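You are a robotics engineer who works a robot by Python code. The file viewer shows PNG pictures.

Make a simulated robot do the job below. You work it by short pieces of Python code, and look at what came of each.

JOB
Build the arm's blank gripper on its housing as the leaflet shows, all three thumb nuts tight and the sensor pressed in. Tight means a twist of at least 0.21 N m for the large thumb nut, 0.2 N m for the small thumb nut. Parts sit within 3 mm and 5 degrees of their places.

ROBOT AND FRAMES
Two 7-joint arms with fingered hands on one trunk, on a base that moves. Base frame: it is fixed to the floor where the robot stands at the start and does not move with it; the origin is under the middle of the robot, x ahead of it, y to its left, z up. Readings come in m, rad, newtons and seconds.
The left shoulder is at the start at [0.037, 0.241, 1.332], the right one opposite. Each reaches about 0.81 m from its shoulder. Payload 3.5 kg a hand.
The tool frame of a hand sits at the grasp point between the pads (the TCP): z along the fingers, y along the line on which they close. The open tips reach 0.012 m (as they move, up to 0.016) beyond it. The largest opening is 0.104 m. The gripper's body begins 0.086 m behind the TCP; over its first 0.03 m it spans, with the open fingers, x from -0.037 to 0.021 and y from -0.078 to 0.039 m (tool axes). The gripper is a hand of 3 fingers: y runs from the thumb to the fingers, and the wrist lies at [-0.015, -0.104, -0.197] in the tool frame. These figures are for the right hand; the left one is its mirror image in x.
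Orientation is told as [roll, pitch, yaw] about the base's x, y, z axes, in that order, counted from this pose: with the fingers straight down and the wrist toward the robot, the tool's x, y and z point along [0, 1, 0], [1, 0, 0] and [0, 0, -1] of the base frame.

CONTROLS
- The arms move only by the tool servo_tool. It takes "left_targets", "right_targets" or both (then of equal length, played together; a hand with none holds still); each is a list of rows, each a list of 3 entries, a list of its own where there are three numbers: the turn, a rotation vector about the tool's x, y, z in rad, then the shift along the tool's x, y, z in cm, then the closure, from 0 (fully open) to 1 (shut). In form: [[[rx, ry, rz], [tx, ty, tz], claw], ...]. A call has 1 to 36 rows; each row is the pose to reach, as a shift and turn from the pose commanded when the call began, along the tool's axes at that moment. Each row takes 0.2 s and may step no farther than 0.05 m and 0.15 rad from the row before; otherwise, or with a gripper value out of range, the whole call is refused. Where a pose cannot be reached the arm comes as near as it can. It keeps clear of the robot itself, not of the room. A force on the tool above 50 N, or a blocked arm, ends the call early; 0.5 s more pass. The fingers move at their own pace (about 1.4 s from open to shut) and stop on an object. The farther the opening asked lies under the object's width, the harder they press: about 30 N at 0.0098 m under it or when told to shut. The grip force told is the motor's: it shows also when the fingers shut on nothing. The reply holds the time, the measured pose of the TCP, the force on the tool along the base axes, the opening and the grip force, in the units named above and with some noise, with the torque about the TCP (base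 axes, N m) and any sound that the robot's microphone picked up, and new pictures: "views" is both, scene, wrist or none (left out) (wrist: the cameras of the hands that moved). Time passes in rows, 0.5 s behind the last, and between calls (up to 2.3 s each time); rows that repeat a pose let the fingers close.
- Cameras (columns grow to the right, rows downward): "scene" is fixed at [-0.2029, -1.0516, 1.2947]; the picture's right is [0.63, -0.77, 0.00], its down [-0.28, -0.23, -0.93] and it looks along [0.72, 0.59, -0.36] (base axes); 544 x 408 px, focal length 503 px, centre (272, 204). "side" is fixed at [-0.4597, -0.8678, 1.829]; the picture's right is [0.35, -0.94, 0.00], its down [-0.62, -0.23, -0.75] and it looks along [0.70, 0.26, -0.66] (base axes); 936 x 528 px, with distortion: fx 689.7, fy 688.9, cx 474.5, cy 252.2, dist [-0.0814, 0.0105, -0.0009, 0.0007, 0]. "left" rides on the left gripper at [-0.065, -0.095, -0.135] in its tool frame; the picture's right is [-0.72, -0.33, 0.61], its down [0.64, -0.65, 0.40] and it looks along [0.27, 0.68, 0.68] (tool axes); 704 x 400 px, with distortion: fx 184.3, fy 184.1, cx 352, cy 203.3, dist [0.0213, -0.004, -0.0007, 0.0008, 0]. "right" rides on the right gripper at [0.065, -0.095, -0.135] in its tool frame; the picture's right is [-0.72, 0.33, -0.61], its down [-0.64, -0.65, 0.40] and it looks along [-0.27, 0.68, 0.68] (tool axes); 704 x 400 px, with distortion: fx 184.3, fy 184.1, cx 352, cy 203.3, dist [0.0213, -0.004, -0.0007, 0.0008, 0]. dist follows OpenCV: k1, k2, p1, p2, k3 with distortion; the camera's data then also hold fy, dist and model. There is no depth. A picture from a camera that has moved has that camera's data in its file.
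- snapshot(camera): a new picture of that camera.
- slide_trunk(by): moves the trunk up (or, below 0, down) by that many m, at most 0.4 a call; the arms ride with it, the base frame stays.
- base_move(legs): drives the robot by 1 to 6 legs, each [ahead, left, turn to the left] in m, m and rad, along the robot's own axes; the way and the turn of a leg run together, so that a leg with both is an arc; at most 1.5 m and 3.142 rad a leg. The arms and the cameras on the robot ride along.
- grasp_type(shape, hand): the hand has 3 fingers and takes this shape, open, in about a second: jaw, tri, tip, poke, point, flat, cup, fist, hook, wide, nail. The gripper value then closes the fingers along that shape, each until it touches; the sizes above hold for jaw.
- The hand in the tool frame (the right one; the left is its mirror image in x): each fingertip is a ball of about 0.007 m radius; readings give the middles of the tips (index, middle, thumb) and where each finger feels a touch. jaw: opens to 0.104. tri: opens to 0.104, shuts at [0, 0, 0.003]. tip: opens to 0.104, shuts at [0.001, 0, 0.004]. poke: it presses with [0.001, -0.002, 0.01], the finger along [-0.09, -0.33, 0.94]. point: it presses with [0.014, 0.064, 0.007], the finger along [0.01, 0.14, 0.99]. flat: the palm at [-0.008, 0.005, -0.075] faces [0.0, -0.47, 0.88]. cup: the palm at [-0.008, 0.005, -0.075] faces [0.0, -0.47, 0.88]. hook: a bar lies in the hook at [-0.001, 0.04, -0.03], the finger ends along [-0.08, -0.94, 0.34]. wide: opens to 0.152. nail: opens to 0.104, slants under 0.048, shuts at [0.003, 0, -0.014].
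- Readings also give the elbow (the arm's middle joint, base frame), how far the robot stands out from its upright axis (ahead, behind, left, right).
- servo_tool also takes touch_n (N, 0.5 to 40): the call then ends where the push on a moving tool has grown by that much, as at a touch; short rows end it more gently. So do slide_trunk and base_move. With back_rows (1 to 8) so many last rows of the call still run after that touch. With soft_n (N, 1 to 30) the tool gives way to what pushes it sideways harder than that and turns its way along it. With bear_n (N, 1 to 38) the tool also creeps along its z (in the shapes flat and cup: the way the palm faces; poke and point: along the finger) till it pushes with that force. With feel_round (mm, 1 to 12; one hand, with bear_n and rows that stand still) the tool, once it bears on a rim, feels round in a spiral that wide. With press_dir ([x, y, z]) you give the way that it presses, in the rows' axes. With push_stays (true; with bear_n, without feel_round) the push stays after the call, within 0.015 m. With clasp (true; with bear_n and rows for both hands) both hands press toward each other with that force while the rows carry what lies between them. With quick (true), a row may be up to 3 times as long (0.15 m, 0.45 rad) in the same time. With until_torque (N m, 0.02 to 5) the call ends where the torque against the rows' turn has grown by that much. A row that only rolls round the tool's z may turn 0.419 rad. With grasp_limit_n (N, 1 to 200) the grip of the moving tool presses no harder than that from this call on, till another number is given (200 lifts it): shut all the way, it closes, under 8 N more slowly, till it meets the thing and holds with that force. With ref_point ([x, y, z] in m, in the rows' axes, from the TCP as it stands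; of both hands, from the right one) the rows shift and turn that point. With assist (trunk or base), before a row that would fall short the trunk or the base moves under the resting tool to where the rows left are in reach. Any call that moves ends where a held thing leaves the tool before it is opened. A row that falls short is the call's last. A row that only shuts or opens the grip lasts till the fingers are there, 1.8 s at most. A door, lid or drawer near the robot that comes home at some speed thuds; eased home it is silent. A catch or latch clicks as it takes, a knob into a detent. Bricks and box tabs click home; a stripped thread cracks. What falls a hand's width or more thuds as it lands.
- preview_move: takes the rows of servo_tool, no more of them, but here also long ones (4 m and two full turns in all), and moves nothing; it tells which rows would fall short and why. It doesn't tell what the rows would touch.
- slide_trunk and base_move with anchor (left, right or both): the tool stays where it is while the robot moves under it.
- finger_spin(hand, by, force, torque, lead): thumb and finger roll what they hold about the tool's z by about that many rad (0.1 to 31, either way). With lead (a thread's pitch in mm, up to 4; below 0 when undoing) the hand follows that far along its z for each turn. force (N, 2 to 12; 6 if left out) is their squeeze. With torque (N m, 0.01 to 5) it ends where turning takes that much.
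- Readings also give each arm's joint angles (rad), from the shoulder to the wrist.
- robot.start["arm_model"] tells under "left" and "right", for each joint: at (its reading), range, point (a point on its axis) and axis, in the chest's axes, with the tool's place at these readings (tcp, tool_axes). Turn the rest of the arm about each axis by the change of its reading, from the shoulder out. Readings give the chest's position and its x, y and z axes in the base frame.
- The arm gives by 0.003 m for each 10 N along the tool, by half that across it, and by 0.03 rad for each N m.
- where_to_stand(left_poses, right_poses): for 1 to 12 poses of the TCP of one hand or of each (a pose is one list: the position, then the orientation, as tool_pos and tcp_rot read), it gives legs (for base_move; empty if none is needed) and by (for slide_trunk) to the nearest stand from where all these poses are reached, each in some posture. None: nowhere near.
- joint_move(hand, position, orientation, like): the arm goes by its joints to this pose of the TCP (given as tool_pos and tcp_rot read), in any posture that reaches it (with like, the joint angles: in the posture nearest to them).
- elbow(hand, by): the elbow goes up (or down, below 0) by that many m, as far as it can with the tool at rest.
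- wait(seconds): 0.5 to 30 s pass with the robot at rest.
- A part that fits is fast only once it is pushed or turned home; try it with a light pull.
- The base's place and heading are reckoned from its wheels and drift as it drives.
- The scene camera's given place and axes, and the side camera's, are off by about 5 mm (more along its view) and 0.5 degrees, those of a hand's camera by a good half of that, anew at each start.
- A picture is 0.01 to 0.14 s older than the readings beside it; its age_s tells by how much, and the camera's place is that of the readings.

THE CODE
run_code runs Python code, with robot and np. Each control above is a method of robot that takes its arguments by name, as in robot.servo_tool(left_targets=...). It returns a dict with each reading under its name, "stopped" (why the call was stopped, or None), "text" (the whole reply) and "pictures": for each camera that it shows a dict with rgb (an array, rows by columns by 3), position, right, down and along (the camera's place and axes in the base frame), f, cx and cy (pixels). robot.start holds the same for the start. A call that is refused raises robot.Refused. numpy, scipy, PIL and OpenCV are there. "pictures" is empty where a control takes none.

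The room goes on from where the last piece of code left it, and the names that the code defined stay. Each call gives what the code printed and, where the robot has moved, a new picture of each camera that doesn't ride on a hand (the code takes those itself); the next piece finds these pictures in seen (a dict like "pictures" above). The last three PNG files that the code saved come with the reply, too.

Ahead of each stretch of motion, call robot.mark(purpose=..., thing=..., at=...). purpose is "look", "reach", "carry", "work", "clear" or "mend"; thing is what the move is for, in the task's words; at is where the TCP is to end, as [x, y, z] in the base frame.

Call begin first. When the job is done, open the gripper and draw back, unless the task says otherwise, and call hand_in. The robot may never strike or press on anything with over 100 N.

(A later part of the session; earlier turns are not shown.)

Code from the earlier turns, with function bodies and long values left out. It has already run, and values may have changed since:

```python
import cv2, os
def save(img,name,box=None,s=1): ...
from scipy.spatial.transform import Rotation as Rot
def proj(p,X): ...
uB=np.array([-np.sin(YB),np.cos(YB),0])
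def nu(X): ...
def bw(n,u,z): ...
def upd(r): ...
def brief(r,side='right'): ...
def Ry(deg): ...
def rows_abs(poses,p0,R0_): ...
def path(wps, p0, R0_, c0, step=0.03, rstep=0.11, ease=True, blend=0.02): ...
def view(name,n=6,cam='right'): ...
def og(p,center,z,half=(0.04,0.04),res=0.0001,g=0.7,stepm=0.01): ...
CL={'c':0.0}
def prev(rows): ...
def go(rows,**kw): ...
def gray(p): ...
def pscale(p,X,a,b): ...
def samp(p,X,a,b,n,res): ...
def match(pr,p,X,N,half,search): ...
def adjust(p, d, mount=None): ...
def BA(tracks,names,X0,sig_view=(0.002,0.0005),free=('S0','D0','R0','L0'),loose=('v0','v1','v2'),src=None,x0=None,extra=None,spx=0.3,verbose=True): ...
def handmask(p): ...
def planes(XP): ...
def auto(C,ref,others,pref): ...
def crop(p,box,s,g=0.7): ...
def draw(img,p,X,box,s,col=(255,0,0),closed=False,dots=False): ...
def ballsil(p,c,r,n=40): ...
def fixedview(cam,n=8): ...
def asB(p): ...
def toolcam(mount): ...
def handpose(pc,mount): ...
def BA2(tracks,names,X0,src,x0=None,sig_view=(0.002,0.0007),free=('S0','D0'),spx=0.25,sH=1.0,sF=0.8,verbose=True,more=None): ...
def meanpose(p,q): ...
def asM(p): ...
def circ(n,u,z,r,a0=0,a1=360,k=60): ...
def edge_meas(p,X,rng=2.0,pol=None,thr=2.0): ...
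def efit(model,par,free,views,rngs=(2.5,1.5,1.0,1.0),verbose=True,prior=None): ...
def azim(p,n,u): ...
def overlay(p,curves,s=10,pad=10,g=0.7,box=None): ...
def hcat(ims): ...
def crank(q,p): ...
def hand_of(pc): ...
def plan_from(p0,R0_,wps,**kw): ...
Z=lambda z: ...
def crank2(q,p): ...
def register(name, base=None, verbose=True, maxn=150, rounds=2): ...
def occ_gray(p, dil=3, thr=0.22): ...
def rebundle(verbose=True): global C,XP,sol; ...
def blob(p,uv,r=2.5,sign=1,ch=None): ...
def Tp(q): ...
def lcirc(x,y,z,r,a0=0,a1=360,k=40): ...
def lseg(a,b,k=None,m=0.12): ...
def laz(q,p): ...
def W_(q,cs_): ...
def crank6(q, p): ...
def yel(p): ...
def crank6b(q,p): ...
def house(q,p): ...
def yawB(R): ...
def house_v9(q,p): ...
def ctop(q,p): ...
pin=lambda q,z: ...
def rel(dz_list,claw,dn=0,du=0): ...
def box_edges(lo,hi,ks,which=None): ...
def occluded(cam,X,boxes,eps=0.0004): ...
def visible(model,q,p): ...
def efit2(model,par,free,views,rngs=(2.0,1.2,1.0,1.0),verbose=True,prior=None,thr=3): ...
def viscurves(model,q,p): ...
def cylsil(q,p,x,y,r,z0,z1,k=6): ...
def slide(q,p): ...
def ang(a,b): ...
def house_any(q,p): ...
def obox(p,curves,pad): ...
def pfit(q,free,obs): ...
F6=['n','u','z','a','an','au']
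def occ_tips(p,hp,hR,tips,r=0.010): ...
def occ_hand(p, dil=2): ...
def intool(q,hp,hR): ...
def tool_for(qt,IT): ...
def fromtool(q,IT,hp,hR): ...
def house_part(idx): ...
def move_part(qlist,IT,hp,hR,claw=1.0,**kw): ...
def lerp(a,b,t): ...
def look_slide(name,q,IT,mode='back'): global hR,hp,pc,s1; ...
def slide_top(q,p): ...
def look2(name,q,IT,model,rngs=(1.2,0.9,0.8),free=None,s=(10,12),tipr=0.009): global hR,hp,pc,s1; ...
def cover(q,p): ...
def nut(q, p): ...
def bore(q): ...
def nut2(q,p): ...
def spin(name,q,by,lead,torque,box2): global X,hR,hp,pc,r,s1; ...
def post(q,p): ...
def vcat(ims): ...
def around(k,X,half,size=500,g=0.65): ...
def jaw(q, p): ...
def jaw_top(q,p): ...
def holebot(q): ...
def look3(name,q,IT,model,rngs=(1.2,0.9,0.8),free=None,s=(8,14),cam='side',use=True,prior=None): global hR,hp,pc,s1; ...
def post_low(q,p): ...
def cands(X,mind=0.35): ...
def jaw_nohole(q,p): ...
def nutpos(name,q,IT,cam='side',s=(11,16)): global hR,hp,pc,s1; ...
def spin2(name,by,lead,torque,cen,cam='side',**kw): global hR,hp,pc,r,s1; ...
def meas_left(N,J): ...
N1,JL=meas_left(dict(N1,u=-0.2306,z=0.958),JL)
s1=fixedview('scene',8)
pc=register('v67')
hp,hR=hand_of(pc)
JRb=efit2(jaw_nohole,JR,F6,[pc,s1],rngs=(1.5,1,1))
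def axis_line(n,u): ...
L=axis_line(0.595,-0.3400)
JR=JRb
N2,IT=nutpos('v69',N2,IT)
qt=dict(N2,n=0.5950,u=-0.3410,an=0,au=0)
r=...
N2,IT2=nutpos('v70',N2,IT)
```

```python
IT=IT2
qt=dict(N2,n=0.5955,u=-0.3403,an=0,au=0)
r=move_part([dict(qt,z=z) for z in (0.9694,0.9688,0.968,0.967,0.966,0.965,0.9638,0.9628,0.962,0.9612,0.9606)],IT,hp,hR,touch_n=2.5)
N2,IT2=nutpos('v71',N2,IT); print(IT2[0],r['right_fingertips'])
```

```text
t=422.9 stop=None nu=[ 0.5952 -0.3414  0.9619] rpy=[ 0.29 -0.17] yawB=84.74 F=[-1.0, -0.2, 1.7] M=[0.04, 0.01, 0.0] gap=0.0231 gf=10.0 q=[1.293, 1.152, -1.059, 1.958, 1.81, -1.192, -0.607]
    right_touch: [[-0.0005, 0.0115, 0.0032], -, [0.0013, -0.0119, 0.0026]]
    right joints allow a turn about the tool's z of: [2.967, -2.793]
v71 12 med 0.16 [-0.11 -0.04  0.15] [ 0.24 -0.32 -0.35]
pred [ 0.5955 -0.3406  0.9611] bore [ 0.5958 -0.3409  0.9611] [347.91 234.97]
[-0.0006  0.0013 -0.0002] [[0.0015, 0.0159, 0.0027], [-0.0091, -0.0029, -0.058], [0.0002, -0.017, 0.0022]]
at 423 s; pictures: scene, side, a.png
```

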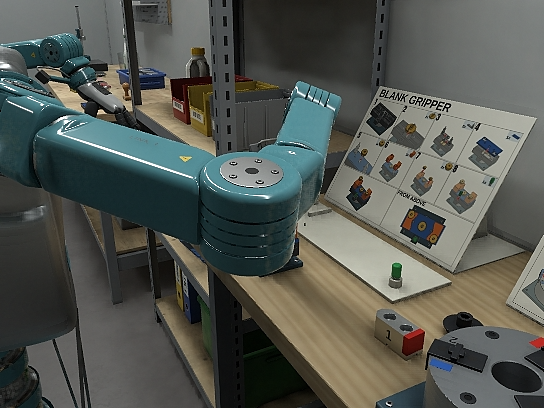

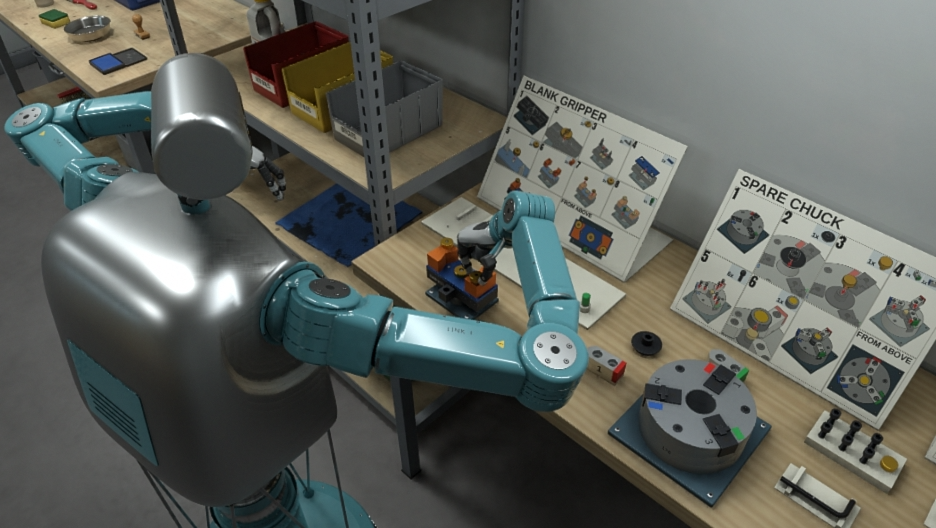

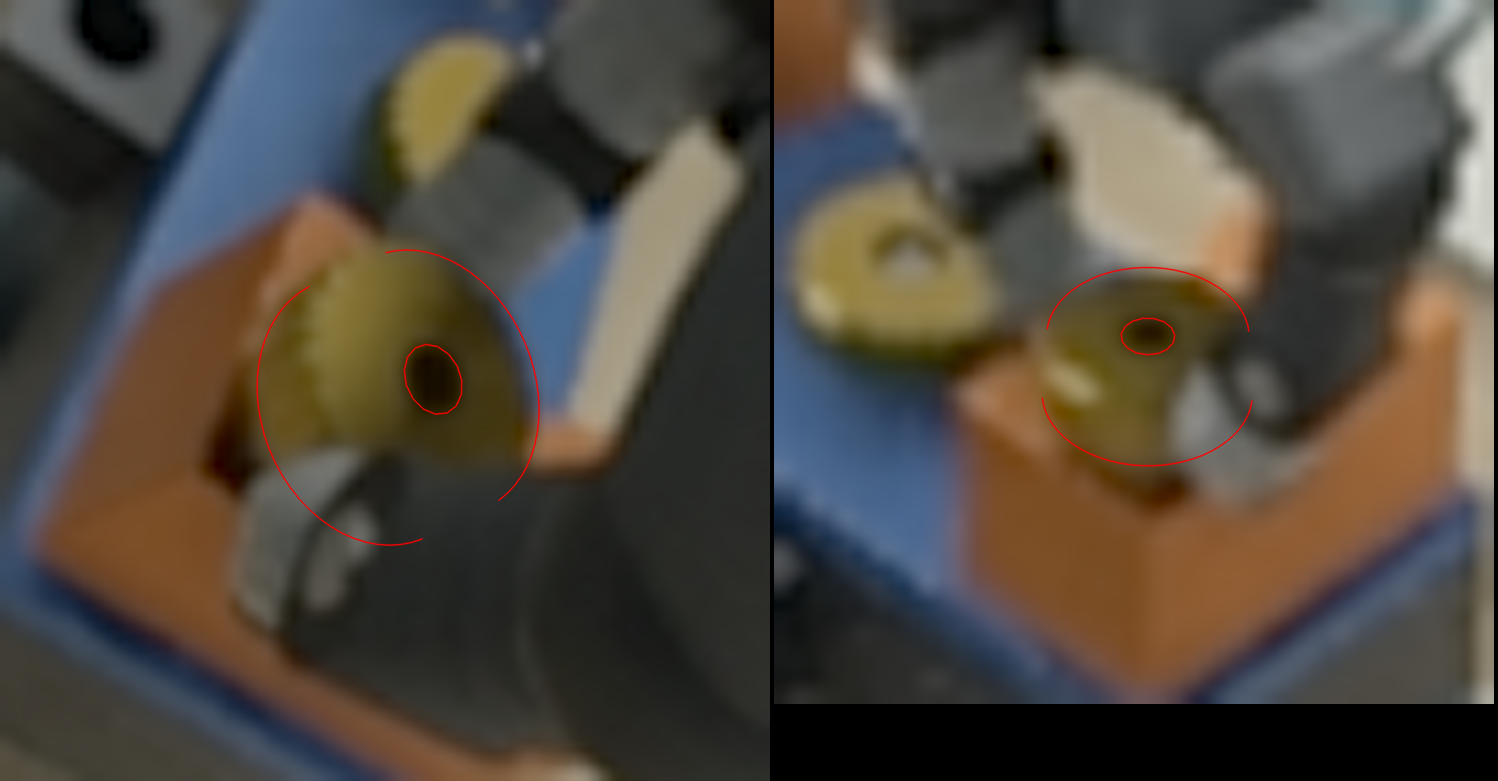

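```python
robot.mark(purpose='work',thing='second small thumb nut',at=list(map(float,hp-Z(0.003))))
spin2('v72',22,0.75,0.06,bw(0.595,-0.34,0.95))
N0n=0.5953
N2,JR=meas_left(dict(N2,n=0.5953,u=-0.3405,z=0.958),JR)
```

```text
t=472.4 stop=the twist at the wrist rose to the torque asked for nu=[ 0.5946 -0.3412  0.9575] rpy=[ 0.29 -0.17] yawB=84.74 F=[0.4, 0.4, 0.2] M=[0.02, 0.01, 0.0] gap=0.0325 gf=0.1 q=[1.286, 1.154, -1.061, 1.958, 1.806, -1.187, -0.611]
    fingers rolled: 19.286
    strokes: 25
    stopped: the twist at the wrist rose to the torque asked for
[[-0.0004, 0.0211, 0.0035], [-0.0087, -0.0029, -0.0504], [0.0016, -0.0207, 0.0024]]
v72 11 med 0.15 [-0.07 -0.06  0.12] [-0.05 -0.2  -0.34]
[ 0.5951 -0.3422  0.9578] 84.90413691042971
{'n': 595.34, 'u': -342.23, 'z': 958.36} n 47 med 0.212
{'n': 594.85, 'u': -343.11, 'z': 946.12, 'a': 268.64, 'an': 0.47, 'au': 0.16} n 110 med 0.099
nut in tool [-0.0003  0.     -0.0006]
at 472 s; pictures: scene, side, a.png, b.png
```

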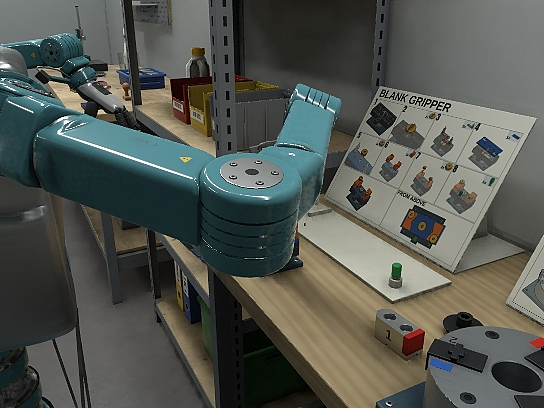

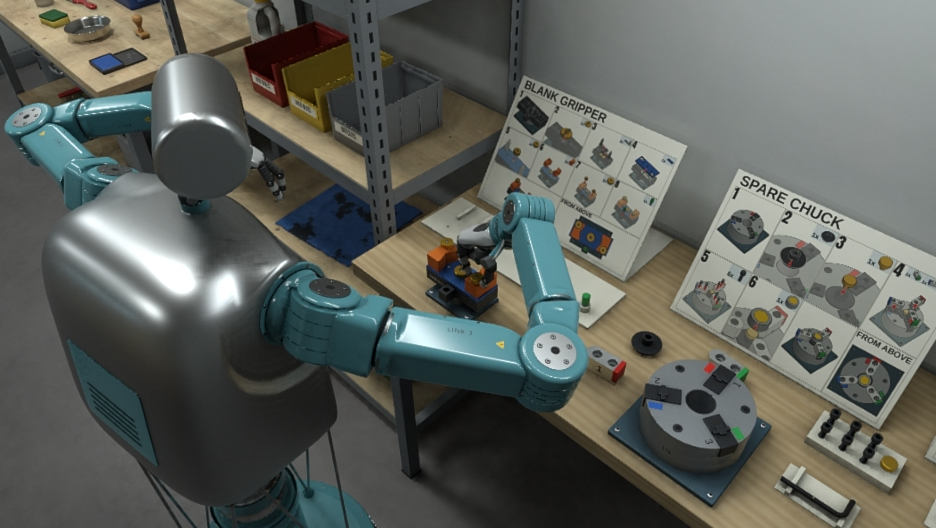

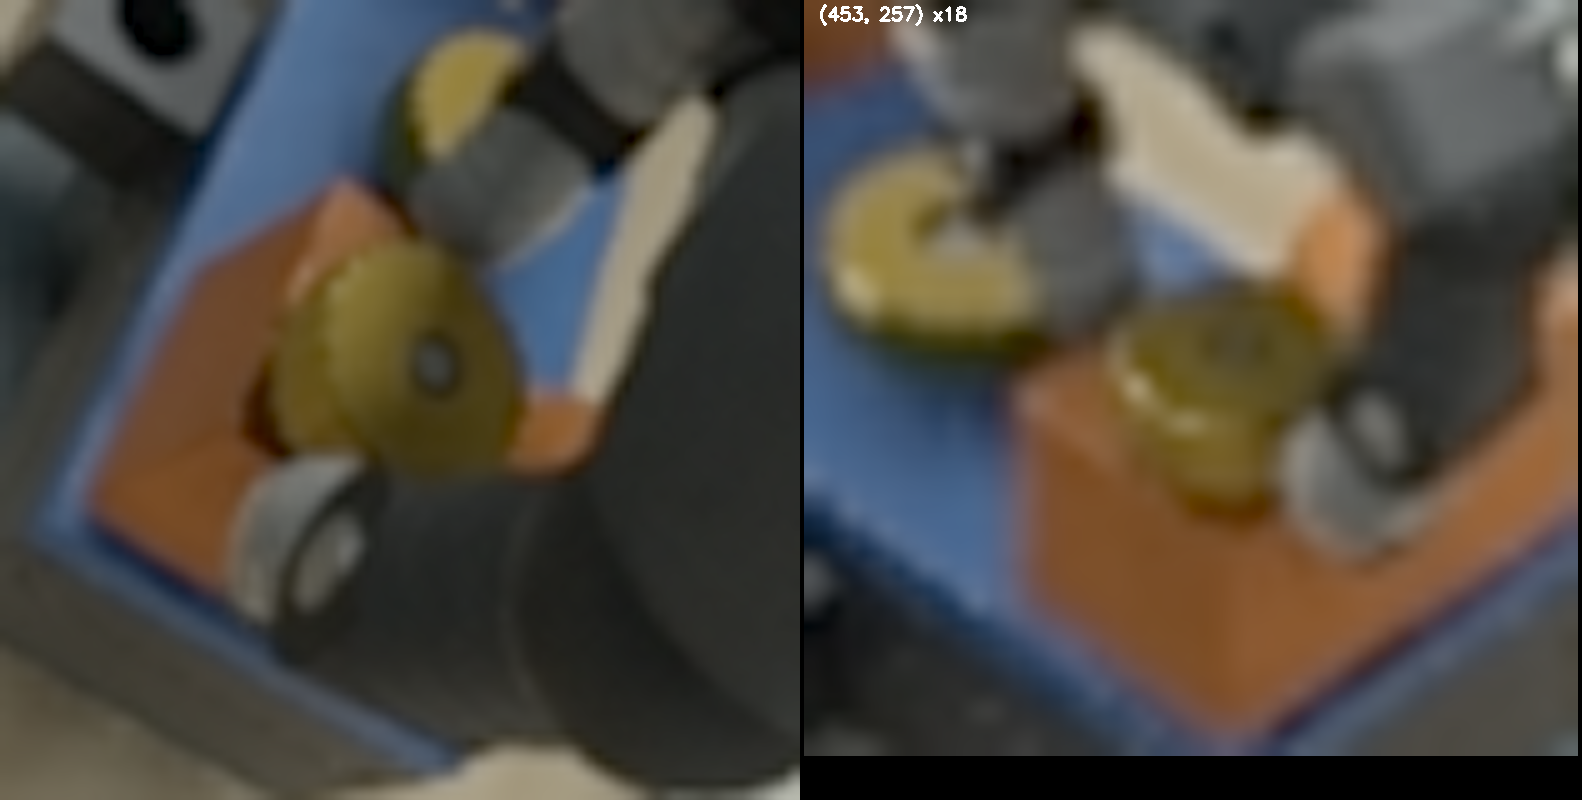

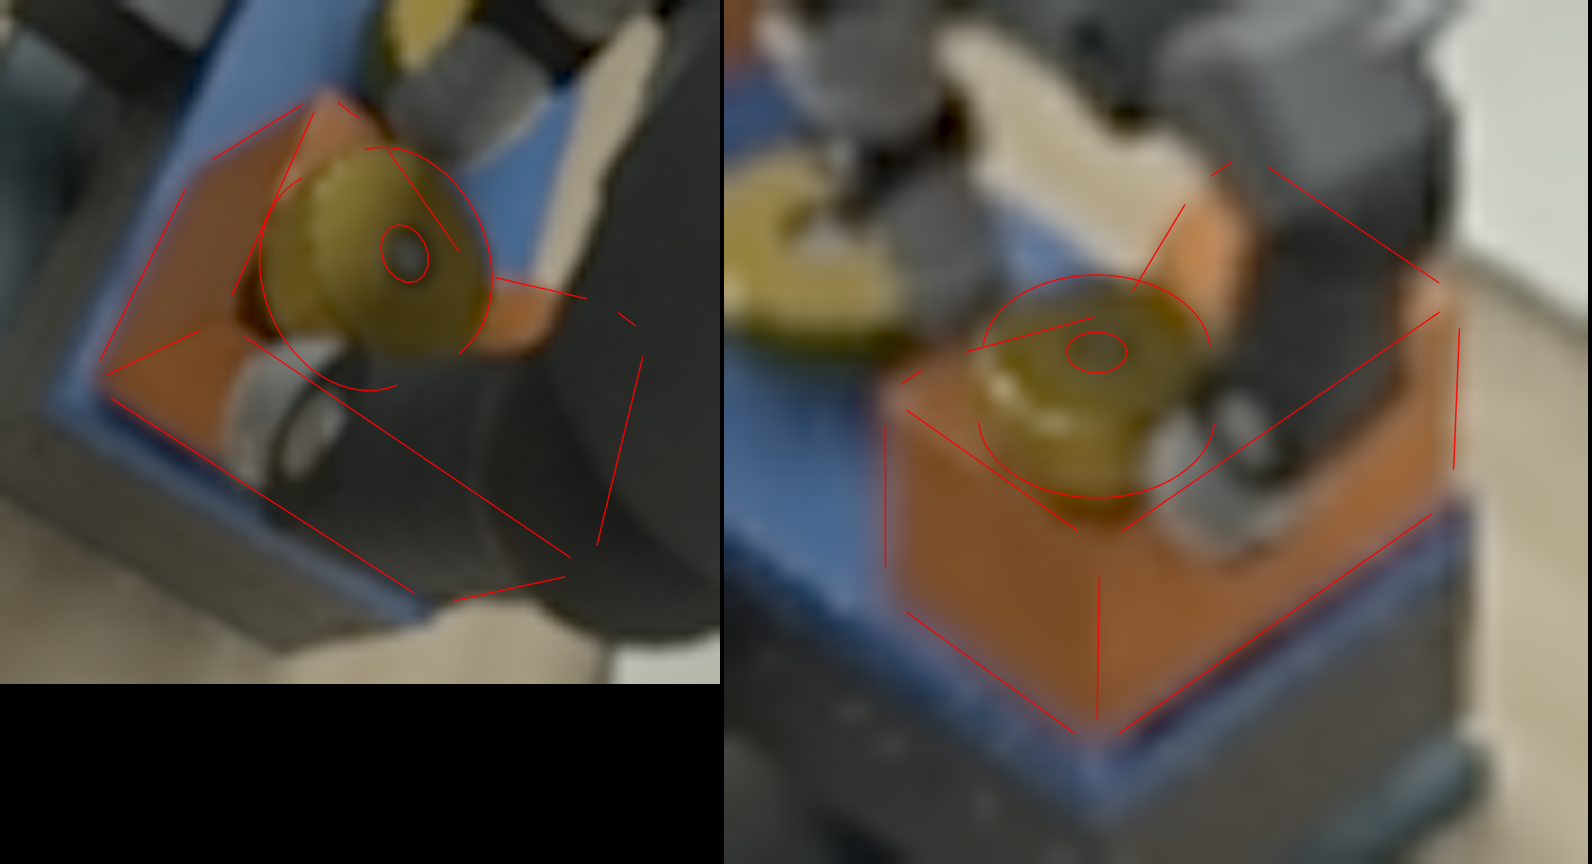

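```python
def meas_both(use_side=True):
    global JL,JR
    occ_hand(pc,1); occ_tips(s1,hp,hR,pc['tips'],0.011)
    for p in (pc,s1):
        for J in (JL,JR):
            cv2.fillPoly(p['occ'],[proj(p,ballsil(p,Tp(J)[0]+Z(0.007),0.0150)).round().astype(np.int32)],1)
    vs=[pc,s1] if use_side else [pc]
    JL=efit2(jaw_nohole,dict(JL,z=0.9456,an=0,au=0),['n','u','a'],vs,rngs=(2,1.2,1))
    JR=efit2(jaw_nohole,dict(JR,z=0.9456,an=0,au=0),['n','u','a'],vs,rngs=(2,1.2,1))
    save(hcat([overlay(p,viscurves(jaw_nohole,JL,p)+viscurves(jaw_nohole,JR,p),s,10,0.6) for p,s in ((pc,5),(s1,10))]),'a.png')
meas_both()
d=hR.T@(0.0028*uB)*100
rows=[[[0,0,0],[0,0.05,0],0.72],[[0,0,0],[0,0.05,0],1.0]]+[[[0,0,0],(np.array([0,0.05,0])+d*k).tolist(),1.0] for k in (0.3,0.6,0.85,1.0)]
r=go(rows,grasp_limit_n=28); print(r['right_fingertips'])
v=view('v73',8); pc=register('v73'); hp,hR=hand_of(pc); print(nu(hp),yawB(hR)); s1=fixedview('side',10)
JR['u']+=0.0025; JL['u']-=0.001; meas_both()
```

```text
{'n': 627.7, 'u': -230.93, 'a': 87.58} n 185 med 0.163
{'n': 595.04, 'u': -342.65, 'a': 268.6} n 112 med 0.108
t=474.4 stop=None nu=[ 0.5943 -0.3392  0.9576] rpy=[ 0.4  -0.06] yawB=84.74 F=[-3.7, -0.4, 0.0] M=[0.0, 0.03, -0.01] gap=0.0199 gf=22.1 q=[1.288, 1.145, -1.063, 1.96, 1.798, -1.187, -0.6]
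    right_touch: [[-0.0011, 0.0098, 0.0029], -, [-0.0018, -0.0139, 0.003]]
    right joints allow a turn about the tool's z of: [2.967, -2.793]
[[0.0014, 0.0134, 0.0031], [-0.0089, -0.0033, -0.0558], [0.0017, -0.0183, 0.0025]]
v73 11 med 0.13 [ 0.03 -0.05  0.23] [ 0.08  0.24 -0.27]
[ 0.5938 -0.3395  0.9572] 85.00191365244453
{'n': 627.41, 'u': -231.09, 'a': 87.57} n 179 med 0.178
{'n': 595.56, 'u': -340.98, 'a': 268.82} n 117 med 0.142
at 475 s; pictures: scene, side, a.png
```

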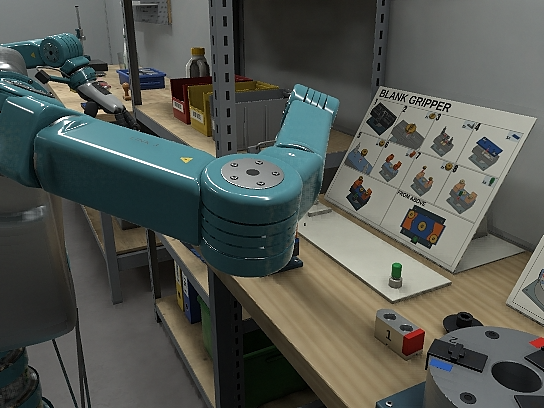

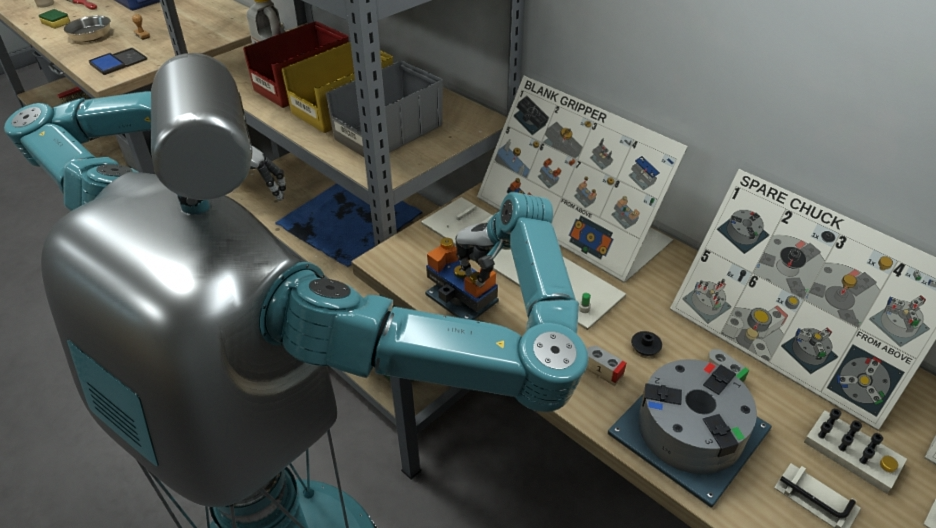

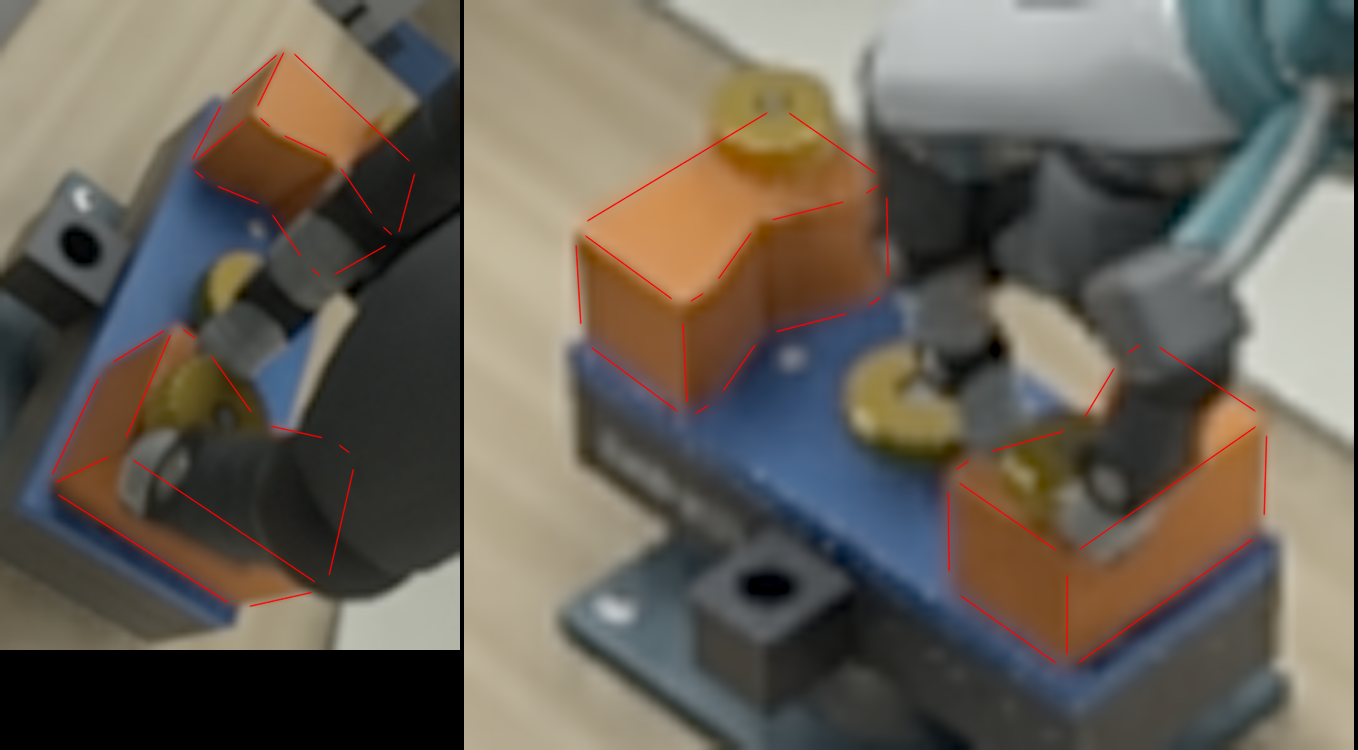

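```python
cen=bw(0.5954,-0.3402,0); off=np.array([0.0,-0.001,0]); y0=yawB(hR)
poses=[]
for i in range(30):
    R_=hR@Rot.from_rotvec([0,0,0.04*(i+0.5)]).as_matrix(); p_=cen-R_@off; p_[2]=hp[2]+0.0004
    w=min(1,(i+1)/2); poses.append((hp*(1-w)+p_*w,R_,1.0))
rows=rows_abs(poses,hp,hR); t=prev(rows)
r=go(rows,until_torque=0.29); print(r['right_fingertips'])
v=view('v74',8); pc=register('v74'); hp,hR=hand_of(pc); print(nu(hp),yawB(hR)); s1=fixedview('side',10)
meas_both()
```

```text
30 ['every row is in reach']
t=483.3 stop=stopped in row 27 (right hand): the held thing left the tool; the commanded pose is now the measured one nu=[ 0.5966 -0.3306  0.9602] rpy=[ 0.46 -0.34] yawB=29.27 F=[3.4, 6.4, 3.1] M=[0.04, -0.01, -0.02] gap=0.0084 gf=12.9 q=[1.272, 1.178, -1.098, 2.335, 1.031, -1.243, 0.801]
    right_touch: [-, -, [-0.0002, -0.0038, 0.0025]]
    right joints allow a turn about the tool's z of: [2.094, -3.665]
    stopped in row 27 (right hand): the held thing left the tool; the commanded pose is now the measured one
[[0.0002, 0.0148, 0.0029], [-0.0083, -0.0034, -0.0472], [0.0065, 0.0014, -0.0001]]
v74 241 med 0.06 [0.01 0.02 0.05] [-0.43  0.29 -0.01]
[ 0.5952 -0.3308  0.9598] 29.34920637998465
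{'n': 626.95, 'u': -229.8, 'a': 88.71} n 200 med 0.233
{'n': 594.84, 'u': -343.84, 'a': 268.42} n 95 med 0.17
at 484 s; pictures: scene, side, a.png
```

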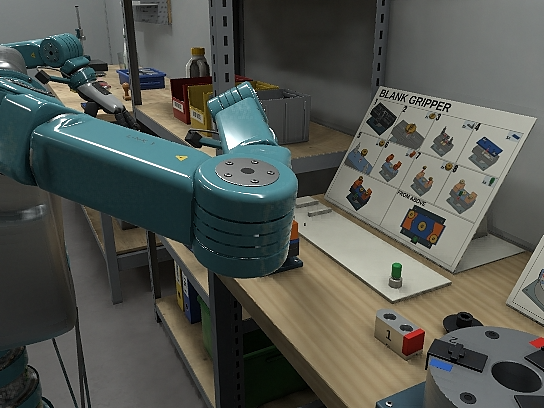

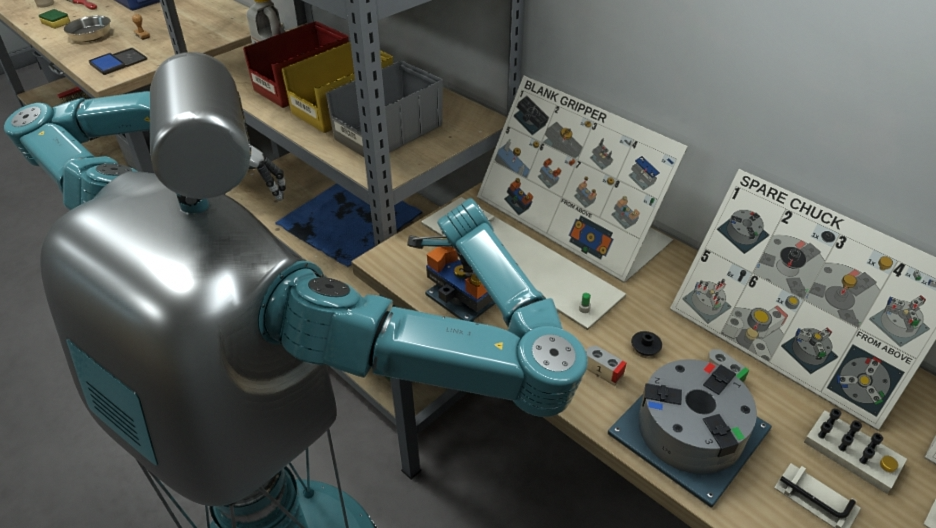

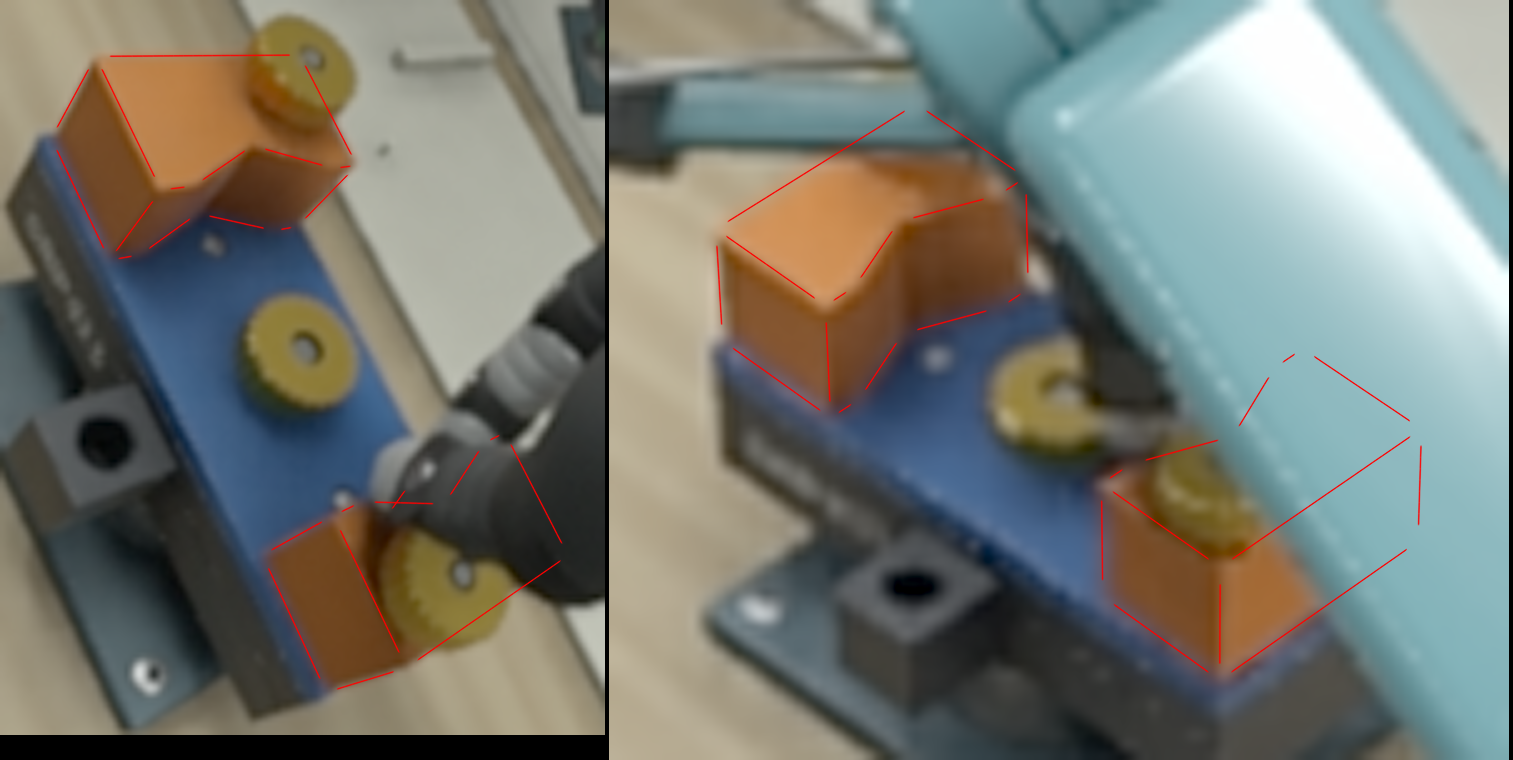

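```python
occ_hand(pc,1)
N2=efit2(nut2,dict(N2,n=0.5953,u=-0.3432,z=0.958,an=0,au=0),['n','u'],[pc],rngs=(1.5,1,0.9))
N1=efit2(nut2,dict(N1,n=0.6279,u=-0.2300,z=0.958,an=0,au=0),['n','u'],[pc],rngs=(1.5,1,0.9))
meas_both(False)
p0=hp.copy(); cen=bw(N2['n'],N2['u'],0)
Rt=Ry(88); pt=cen-Rt@np.array([-0.002,0.0,0]); pt[2]=0.982
CL['c']=0.92
rows=rows_abs([(p0+0.003*uB+Z(0.001),hR,0.9),(p0+0.004*uB+Z(0.010),hR,0.88)],hp,hR)
wps=[(p0+0.004*uB+Z(0.022),Ry(36),0.8),(pt,Rt,0.5)]
CL['c']=0.88
rows+=rows_abs(path(wps,p0+0.004*uB+Z(0.010),hR,0.88,step=0.02,blend=0.005),hp,hR)
for x in rows: print(nu(hp+hR@np.array(x[1])/100),round(yawB(hR@Rot.from_rotvec(x[0]).as_matrix())),round(x[2],2))
t=prev(rows)
```

```text
{'n': 595.75, 'u': -344.31} n 45 med 0.244
{'n': 627.72, 'u': -229.1} n 67 med 0.13
{'n': 627.07, 'u': -229.76, 'a': 88.57} n 104 med 0.248
{'n': 594.75, 'u': -343.66, 'a': 268.64} n 32 med 0.113
[ 0.5952 -0.3278  0.9608] 29 0.9
[ 0.5952 -0.3268  0.9698] 29 0.88
[ 0.5952 -0.3268  0.9751] 32 0.84
[ 0.5952 -0.3275  0.9818] 38 0.79
[ 0.595  -0.3295  0.9818] 44 0.75
[ 0.5948 -0.3314  0.9818] 50 0.72
[ 0.5947 -0.3334  0.9819] 56 0.69
[ 0.5945 -0.3354  0.9819] 62 0.65
[ 0.5943 -0.3373  0.9819] 67 0.62
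[ 0.5942 -0.3393  0.9819] 73 0.58
[ 0.594  -0.3413  0.982 ] 79 0.55
[ 0.5938 -0.3433  0.982 ] 85 0.52
[ 0.5938 -0.3442  0.982 ] 88 0.5
13 ['every row is in reach']
at 484 s; pictures: scene, side, a.png
```

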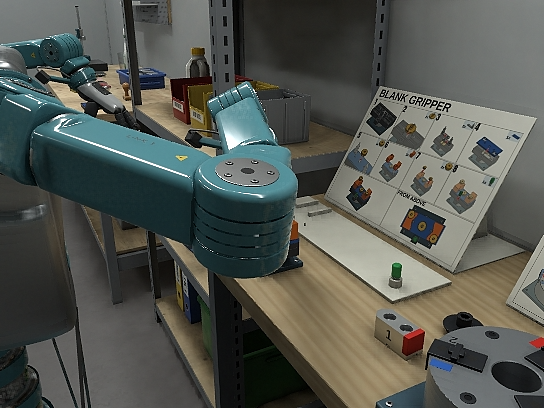

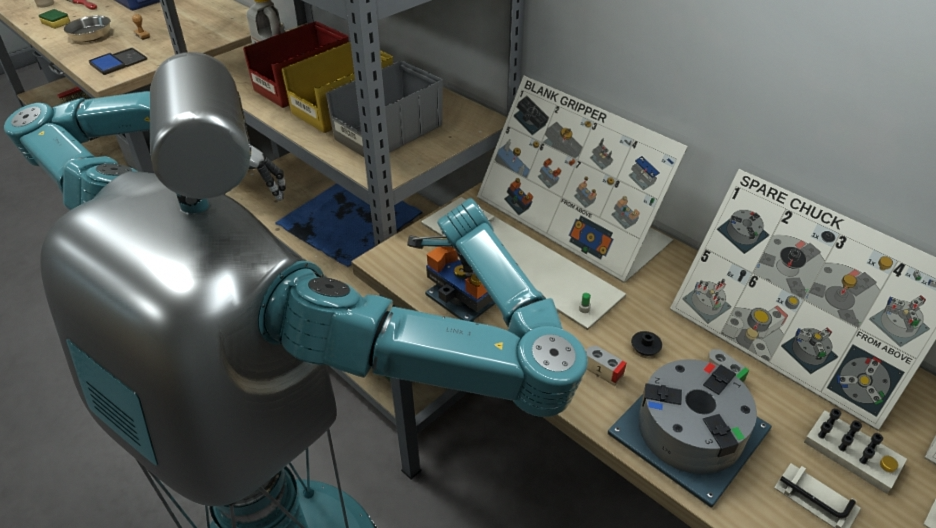

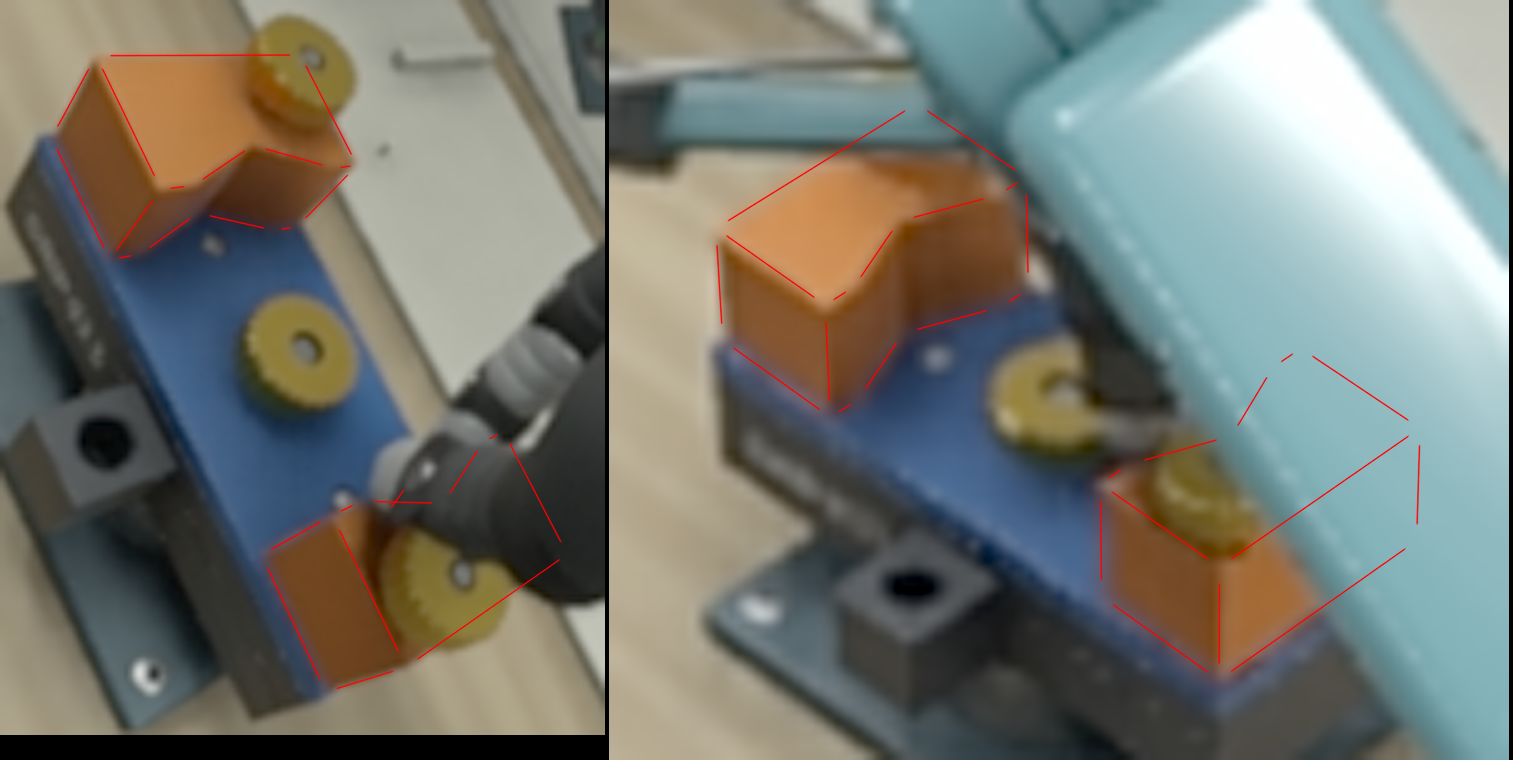

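```python
rows=rows_abs([(p0+0.005*uB+Z(0.001),hR,0.92),(p0+0.008*uB+Z(0.010),hR,0.92)],hp,hR)
wps=[(p0+0.007*uB+Z(0.022),Ry(36),0.85),(pt,Rt,0.4)]
rows+=rows_abs(path(wps,p0+0.008*uB+Z(0.010),hR,0.92,step=0.02,blend=0.005),hp,hR)
robot.mark(purpose='mend',thing='second small thumb nut',at=list(map(float,pt-Z(0.024))))
r=go(rows)
r=upd(robot.grasp_type(shape='jaw',hand='right')); CL['c']=0; brief(r)
v=view('v75',8); pc=register('v75'); hp,hR=hand_of(pc); print(nu(hp),yawB(hR)); s1=fixedview('side',10)
pc['occ']=np.zeros(pc['rgb'].shape[:2],np.uint8); occ_hand(pc,1)
N2b=efit2(nut2,N2,['n','u'],[pc],rngs=(1.5,1,0.9))
occ_tips(s1,hp,hR,pc['tips'],0.011)
N2c=efit2(nut2,N2,['n','u','z'],[pc,s1],rngs=(1.5,1,0.9))
save(hcat([overlay(pc,viscurves(nut2,N2b,pc),10,24,0.6),overlay(s1,viscurves(nut2,N2c,s1),16,16,0.6)]),'b.png')
meas_both()
```

```text
t=486.7 stop=None nu=[ 0.5937 -0.3461  0.9814] rpy=[-0.06 -0.11] yawB=87.94 F=[0.1, -0.5, 0.1] M=[0.0, 0.0, 0.02] gap=0.0639 gf=0.0 q=[1.288, 1.138, -0.986, 1.932, 1.852, -1.279, -0.66]
    right joints allow a turn about the tool's z of: [3.142, -2.618]
t=487.6 stop=None nu=[ 0.5937 -0.346   0.9814] rpy=[-0.06 -0.11] yawB=87.94 F=[0.0, -0.5, -0.1] M=[0.02, 0.02, -0.02] gap=0.096 gf=0.0 q=[1.29, 1.138, -0.986, 1.934, 1.85, -1.279, -0.656]
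v75 17 med 0.19 [ 0.02 -0.16  0.08] [ 0.15 -0.74 -1.52]
[ 0.5948 -0.3475  0.9798] 87.97878330372734
{'n': 595.81, 'u': -343.84} n 69 med 0.277
{'n': 595.22, 'u': -344.91, 'z': 959.64} n 144 med 0.266
{'n': 626.32, 'u': -230.27, 'a': 89.31} n 159 med 0.174
{'n': 595.1, 'u': -344.18, 'a': 268.41} n 147 med 0.158
at 491 s; pictures: scene, side, b.png, a.png
```

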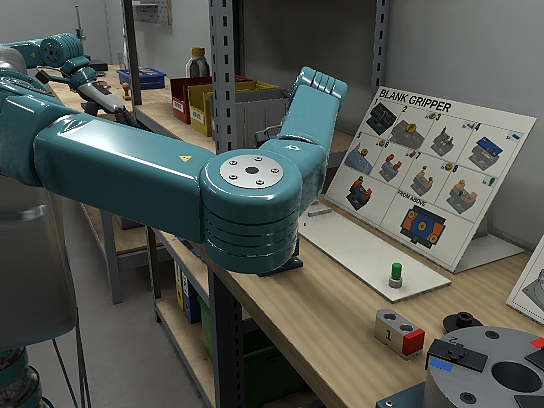

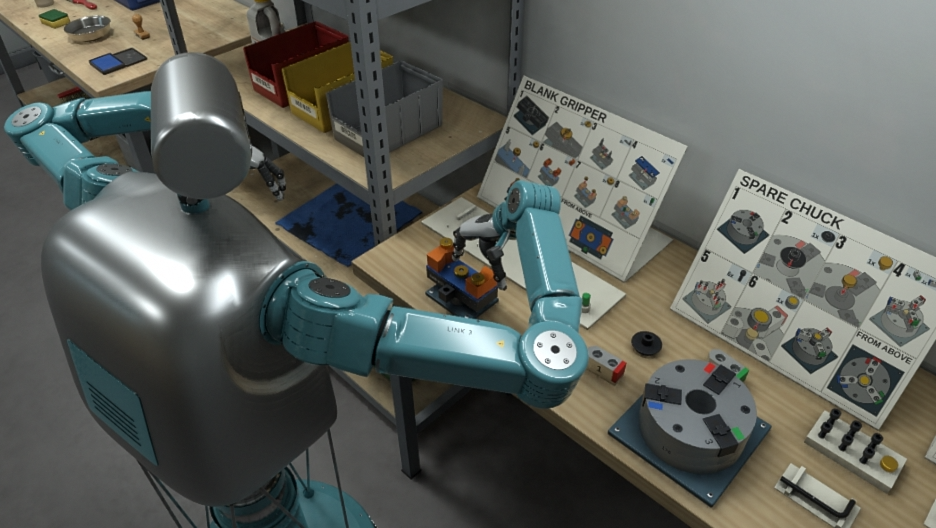

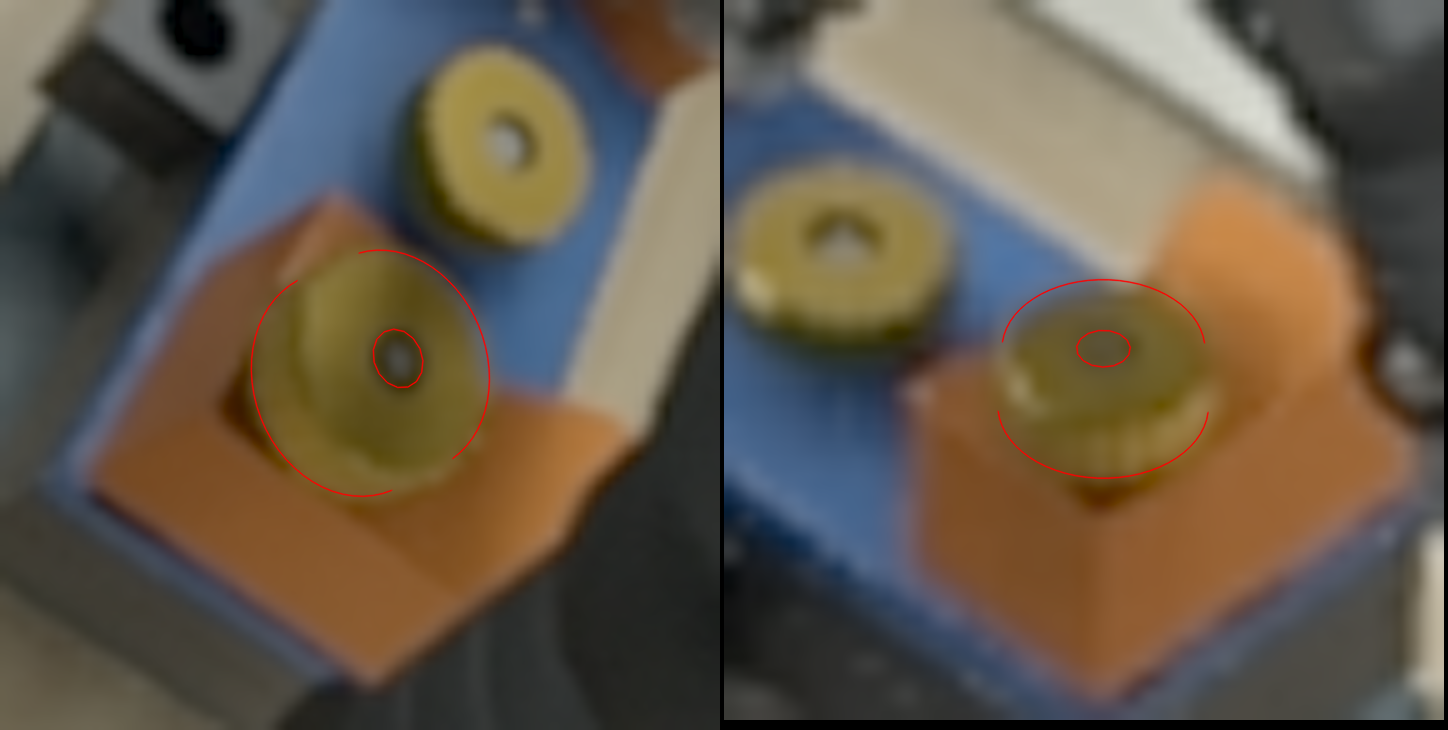

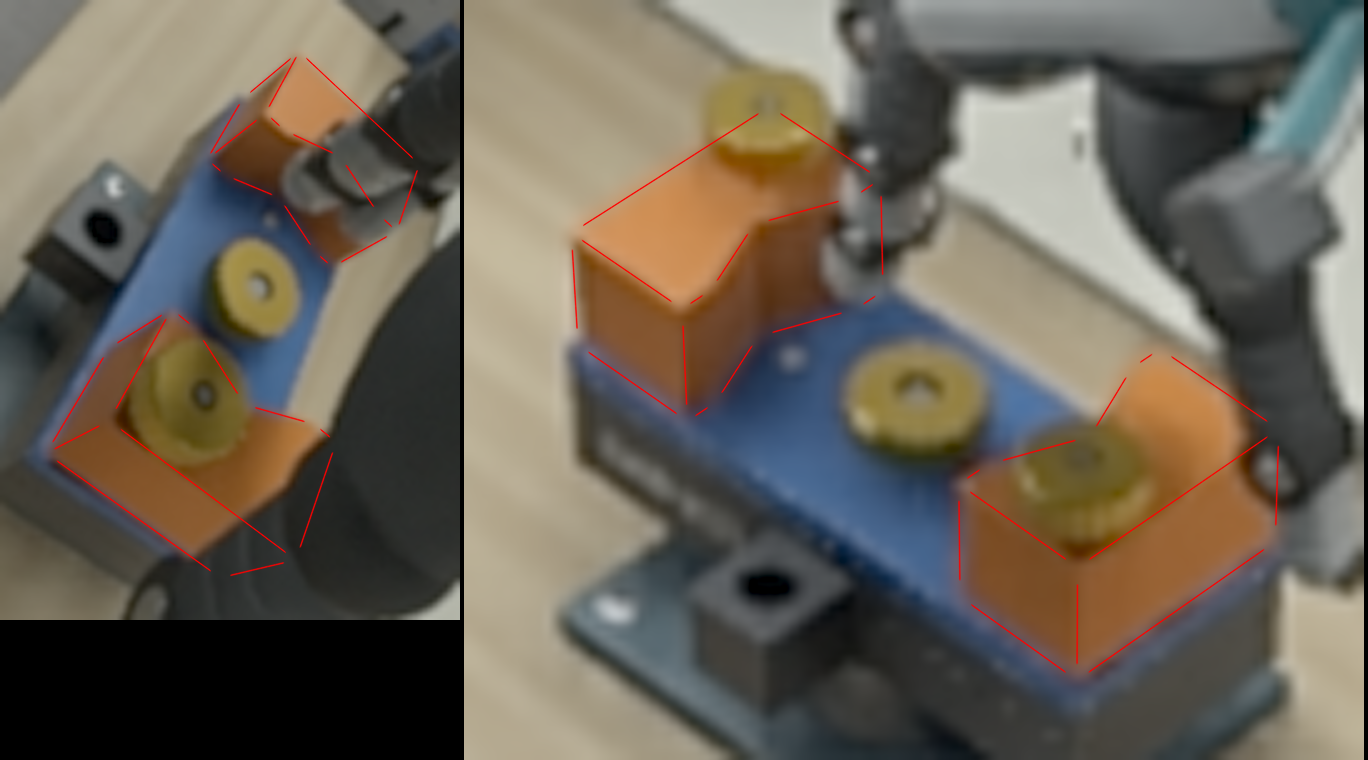

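```python
cen=bw(0.5955,-0.3442,0); RG=Ry(88); G=cen-RG@np.array([-0.002,-0.0005,0]); G[2]=0.9583
poses=[(G+Z(0.020),RG,0.2),(G+Z(0.017),RG,0.38),(G+Z(0.013),RG,0.50),(G+Z(0.008),RG,0.58),(G+Z(0.003),RG,0.63),(G,RG,0.68),(G,RG,0.74),(G,RG,1.0)]
r=go(rows_abs(poses,hp,hR),grasp_limit_n=28); print(r['right_fingertips'])
v=view('v76',8); pc=register('v76'); hp,hR=hand_of(pc); print(nu(hp),yawB(hR)); s1=fixedview('side',10)
meas_both(); print(hR.T@(bw(0.5955,JR['u'],0.958)-hp))
save(crop(pc,(305,195,395,285),10,0.55),'b.png')
```

```text
t=496.1 stop=None nu=[ 0.5929 -0.3437  0.9587] rpy=[0.11 0.52] yawB=87.94 F=[-0.5, 0.4, -0.1] M=[0.02, 0.02, 0.04] gap=0.021 gf=22.7 q=[1.248, 1.131, -1.005, 1.937, 1.813, -1.243, -0.665]
    right_touch: [[0.0034, 0.0102, 0.0031], [-0.0097, 0.0099, 0.0033], [0.0005, -0.0109, 0.0016]]
    right joints allow a turn about the tool's z of: [3.142, -2.793]
[[0.0063, 0.0133, 0.0031], [-0.0113, 0.0148, 0.0037], [0.0011, -0.0162, 0.0007]]
v76 11 med 0.17 [ 0.08 -0.1   0.12] [-0.14 -0.32 -0.6 ]
[ 0.5931 -0.3445  0.9581] 88.05015637644603
{'n': 627.01, 'u': -230.32, 'a': 88.77} n 167 med 0.198
{'n': 595.24, 'u': -344.24, 'a': 268.97} n 128 med 0.14
[-0.0024  0.0003  0.0001]
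at 497 s; pictures: scene, side, a.png, b.png
```

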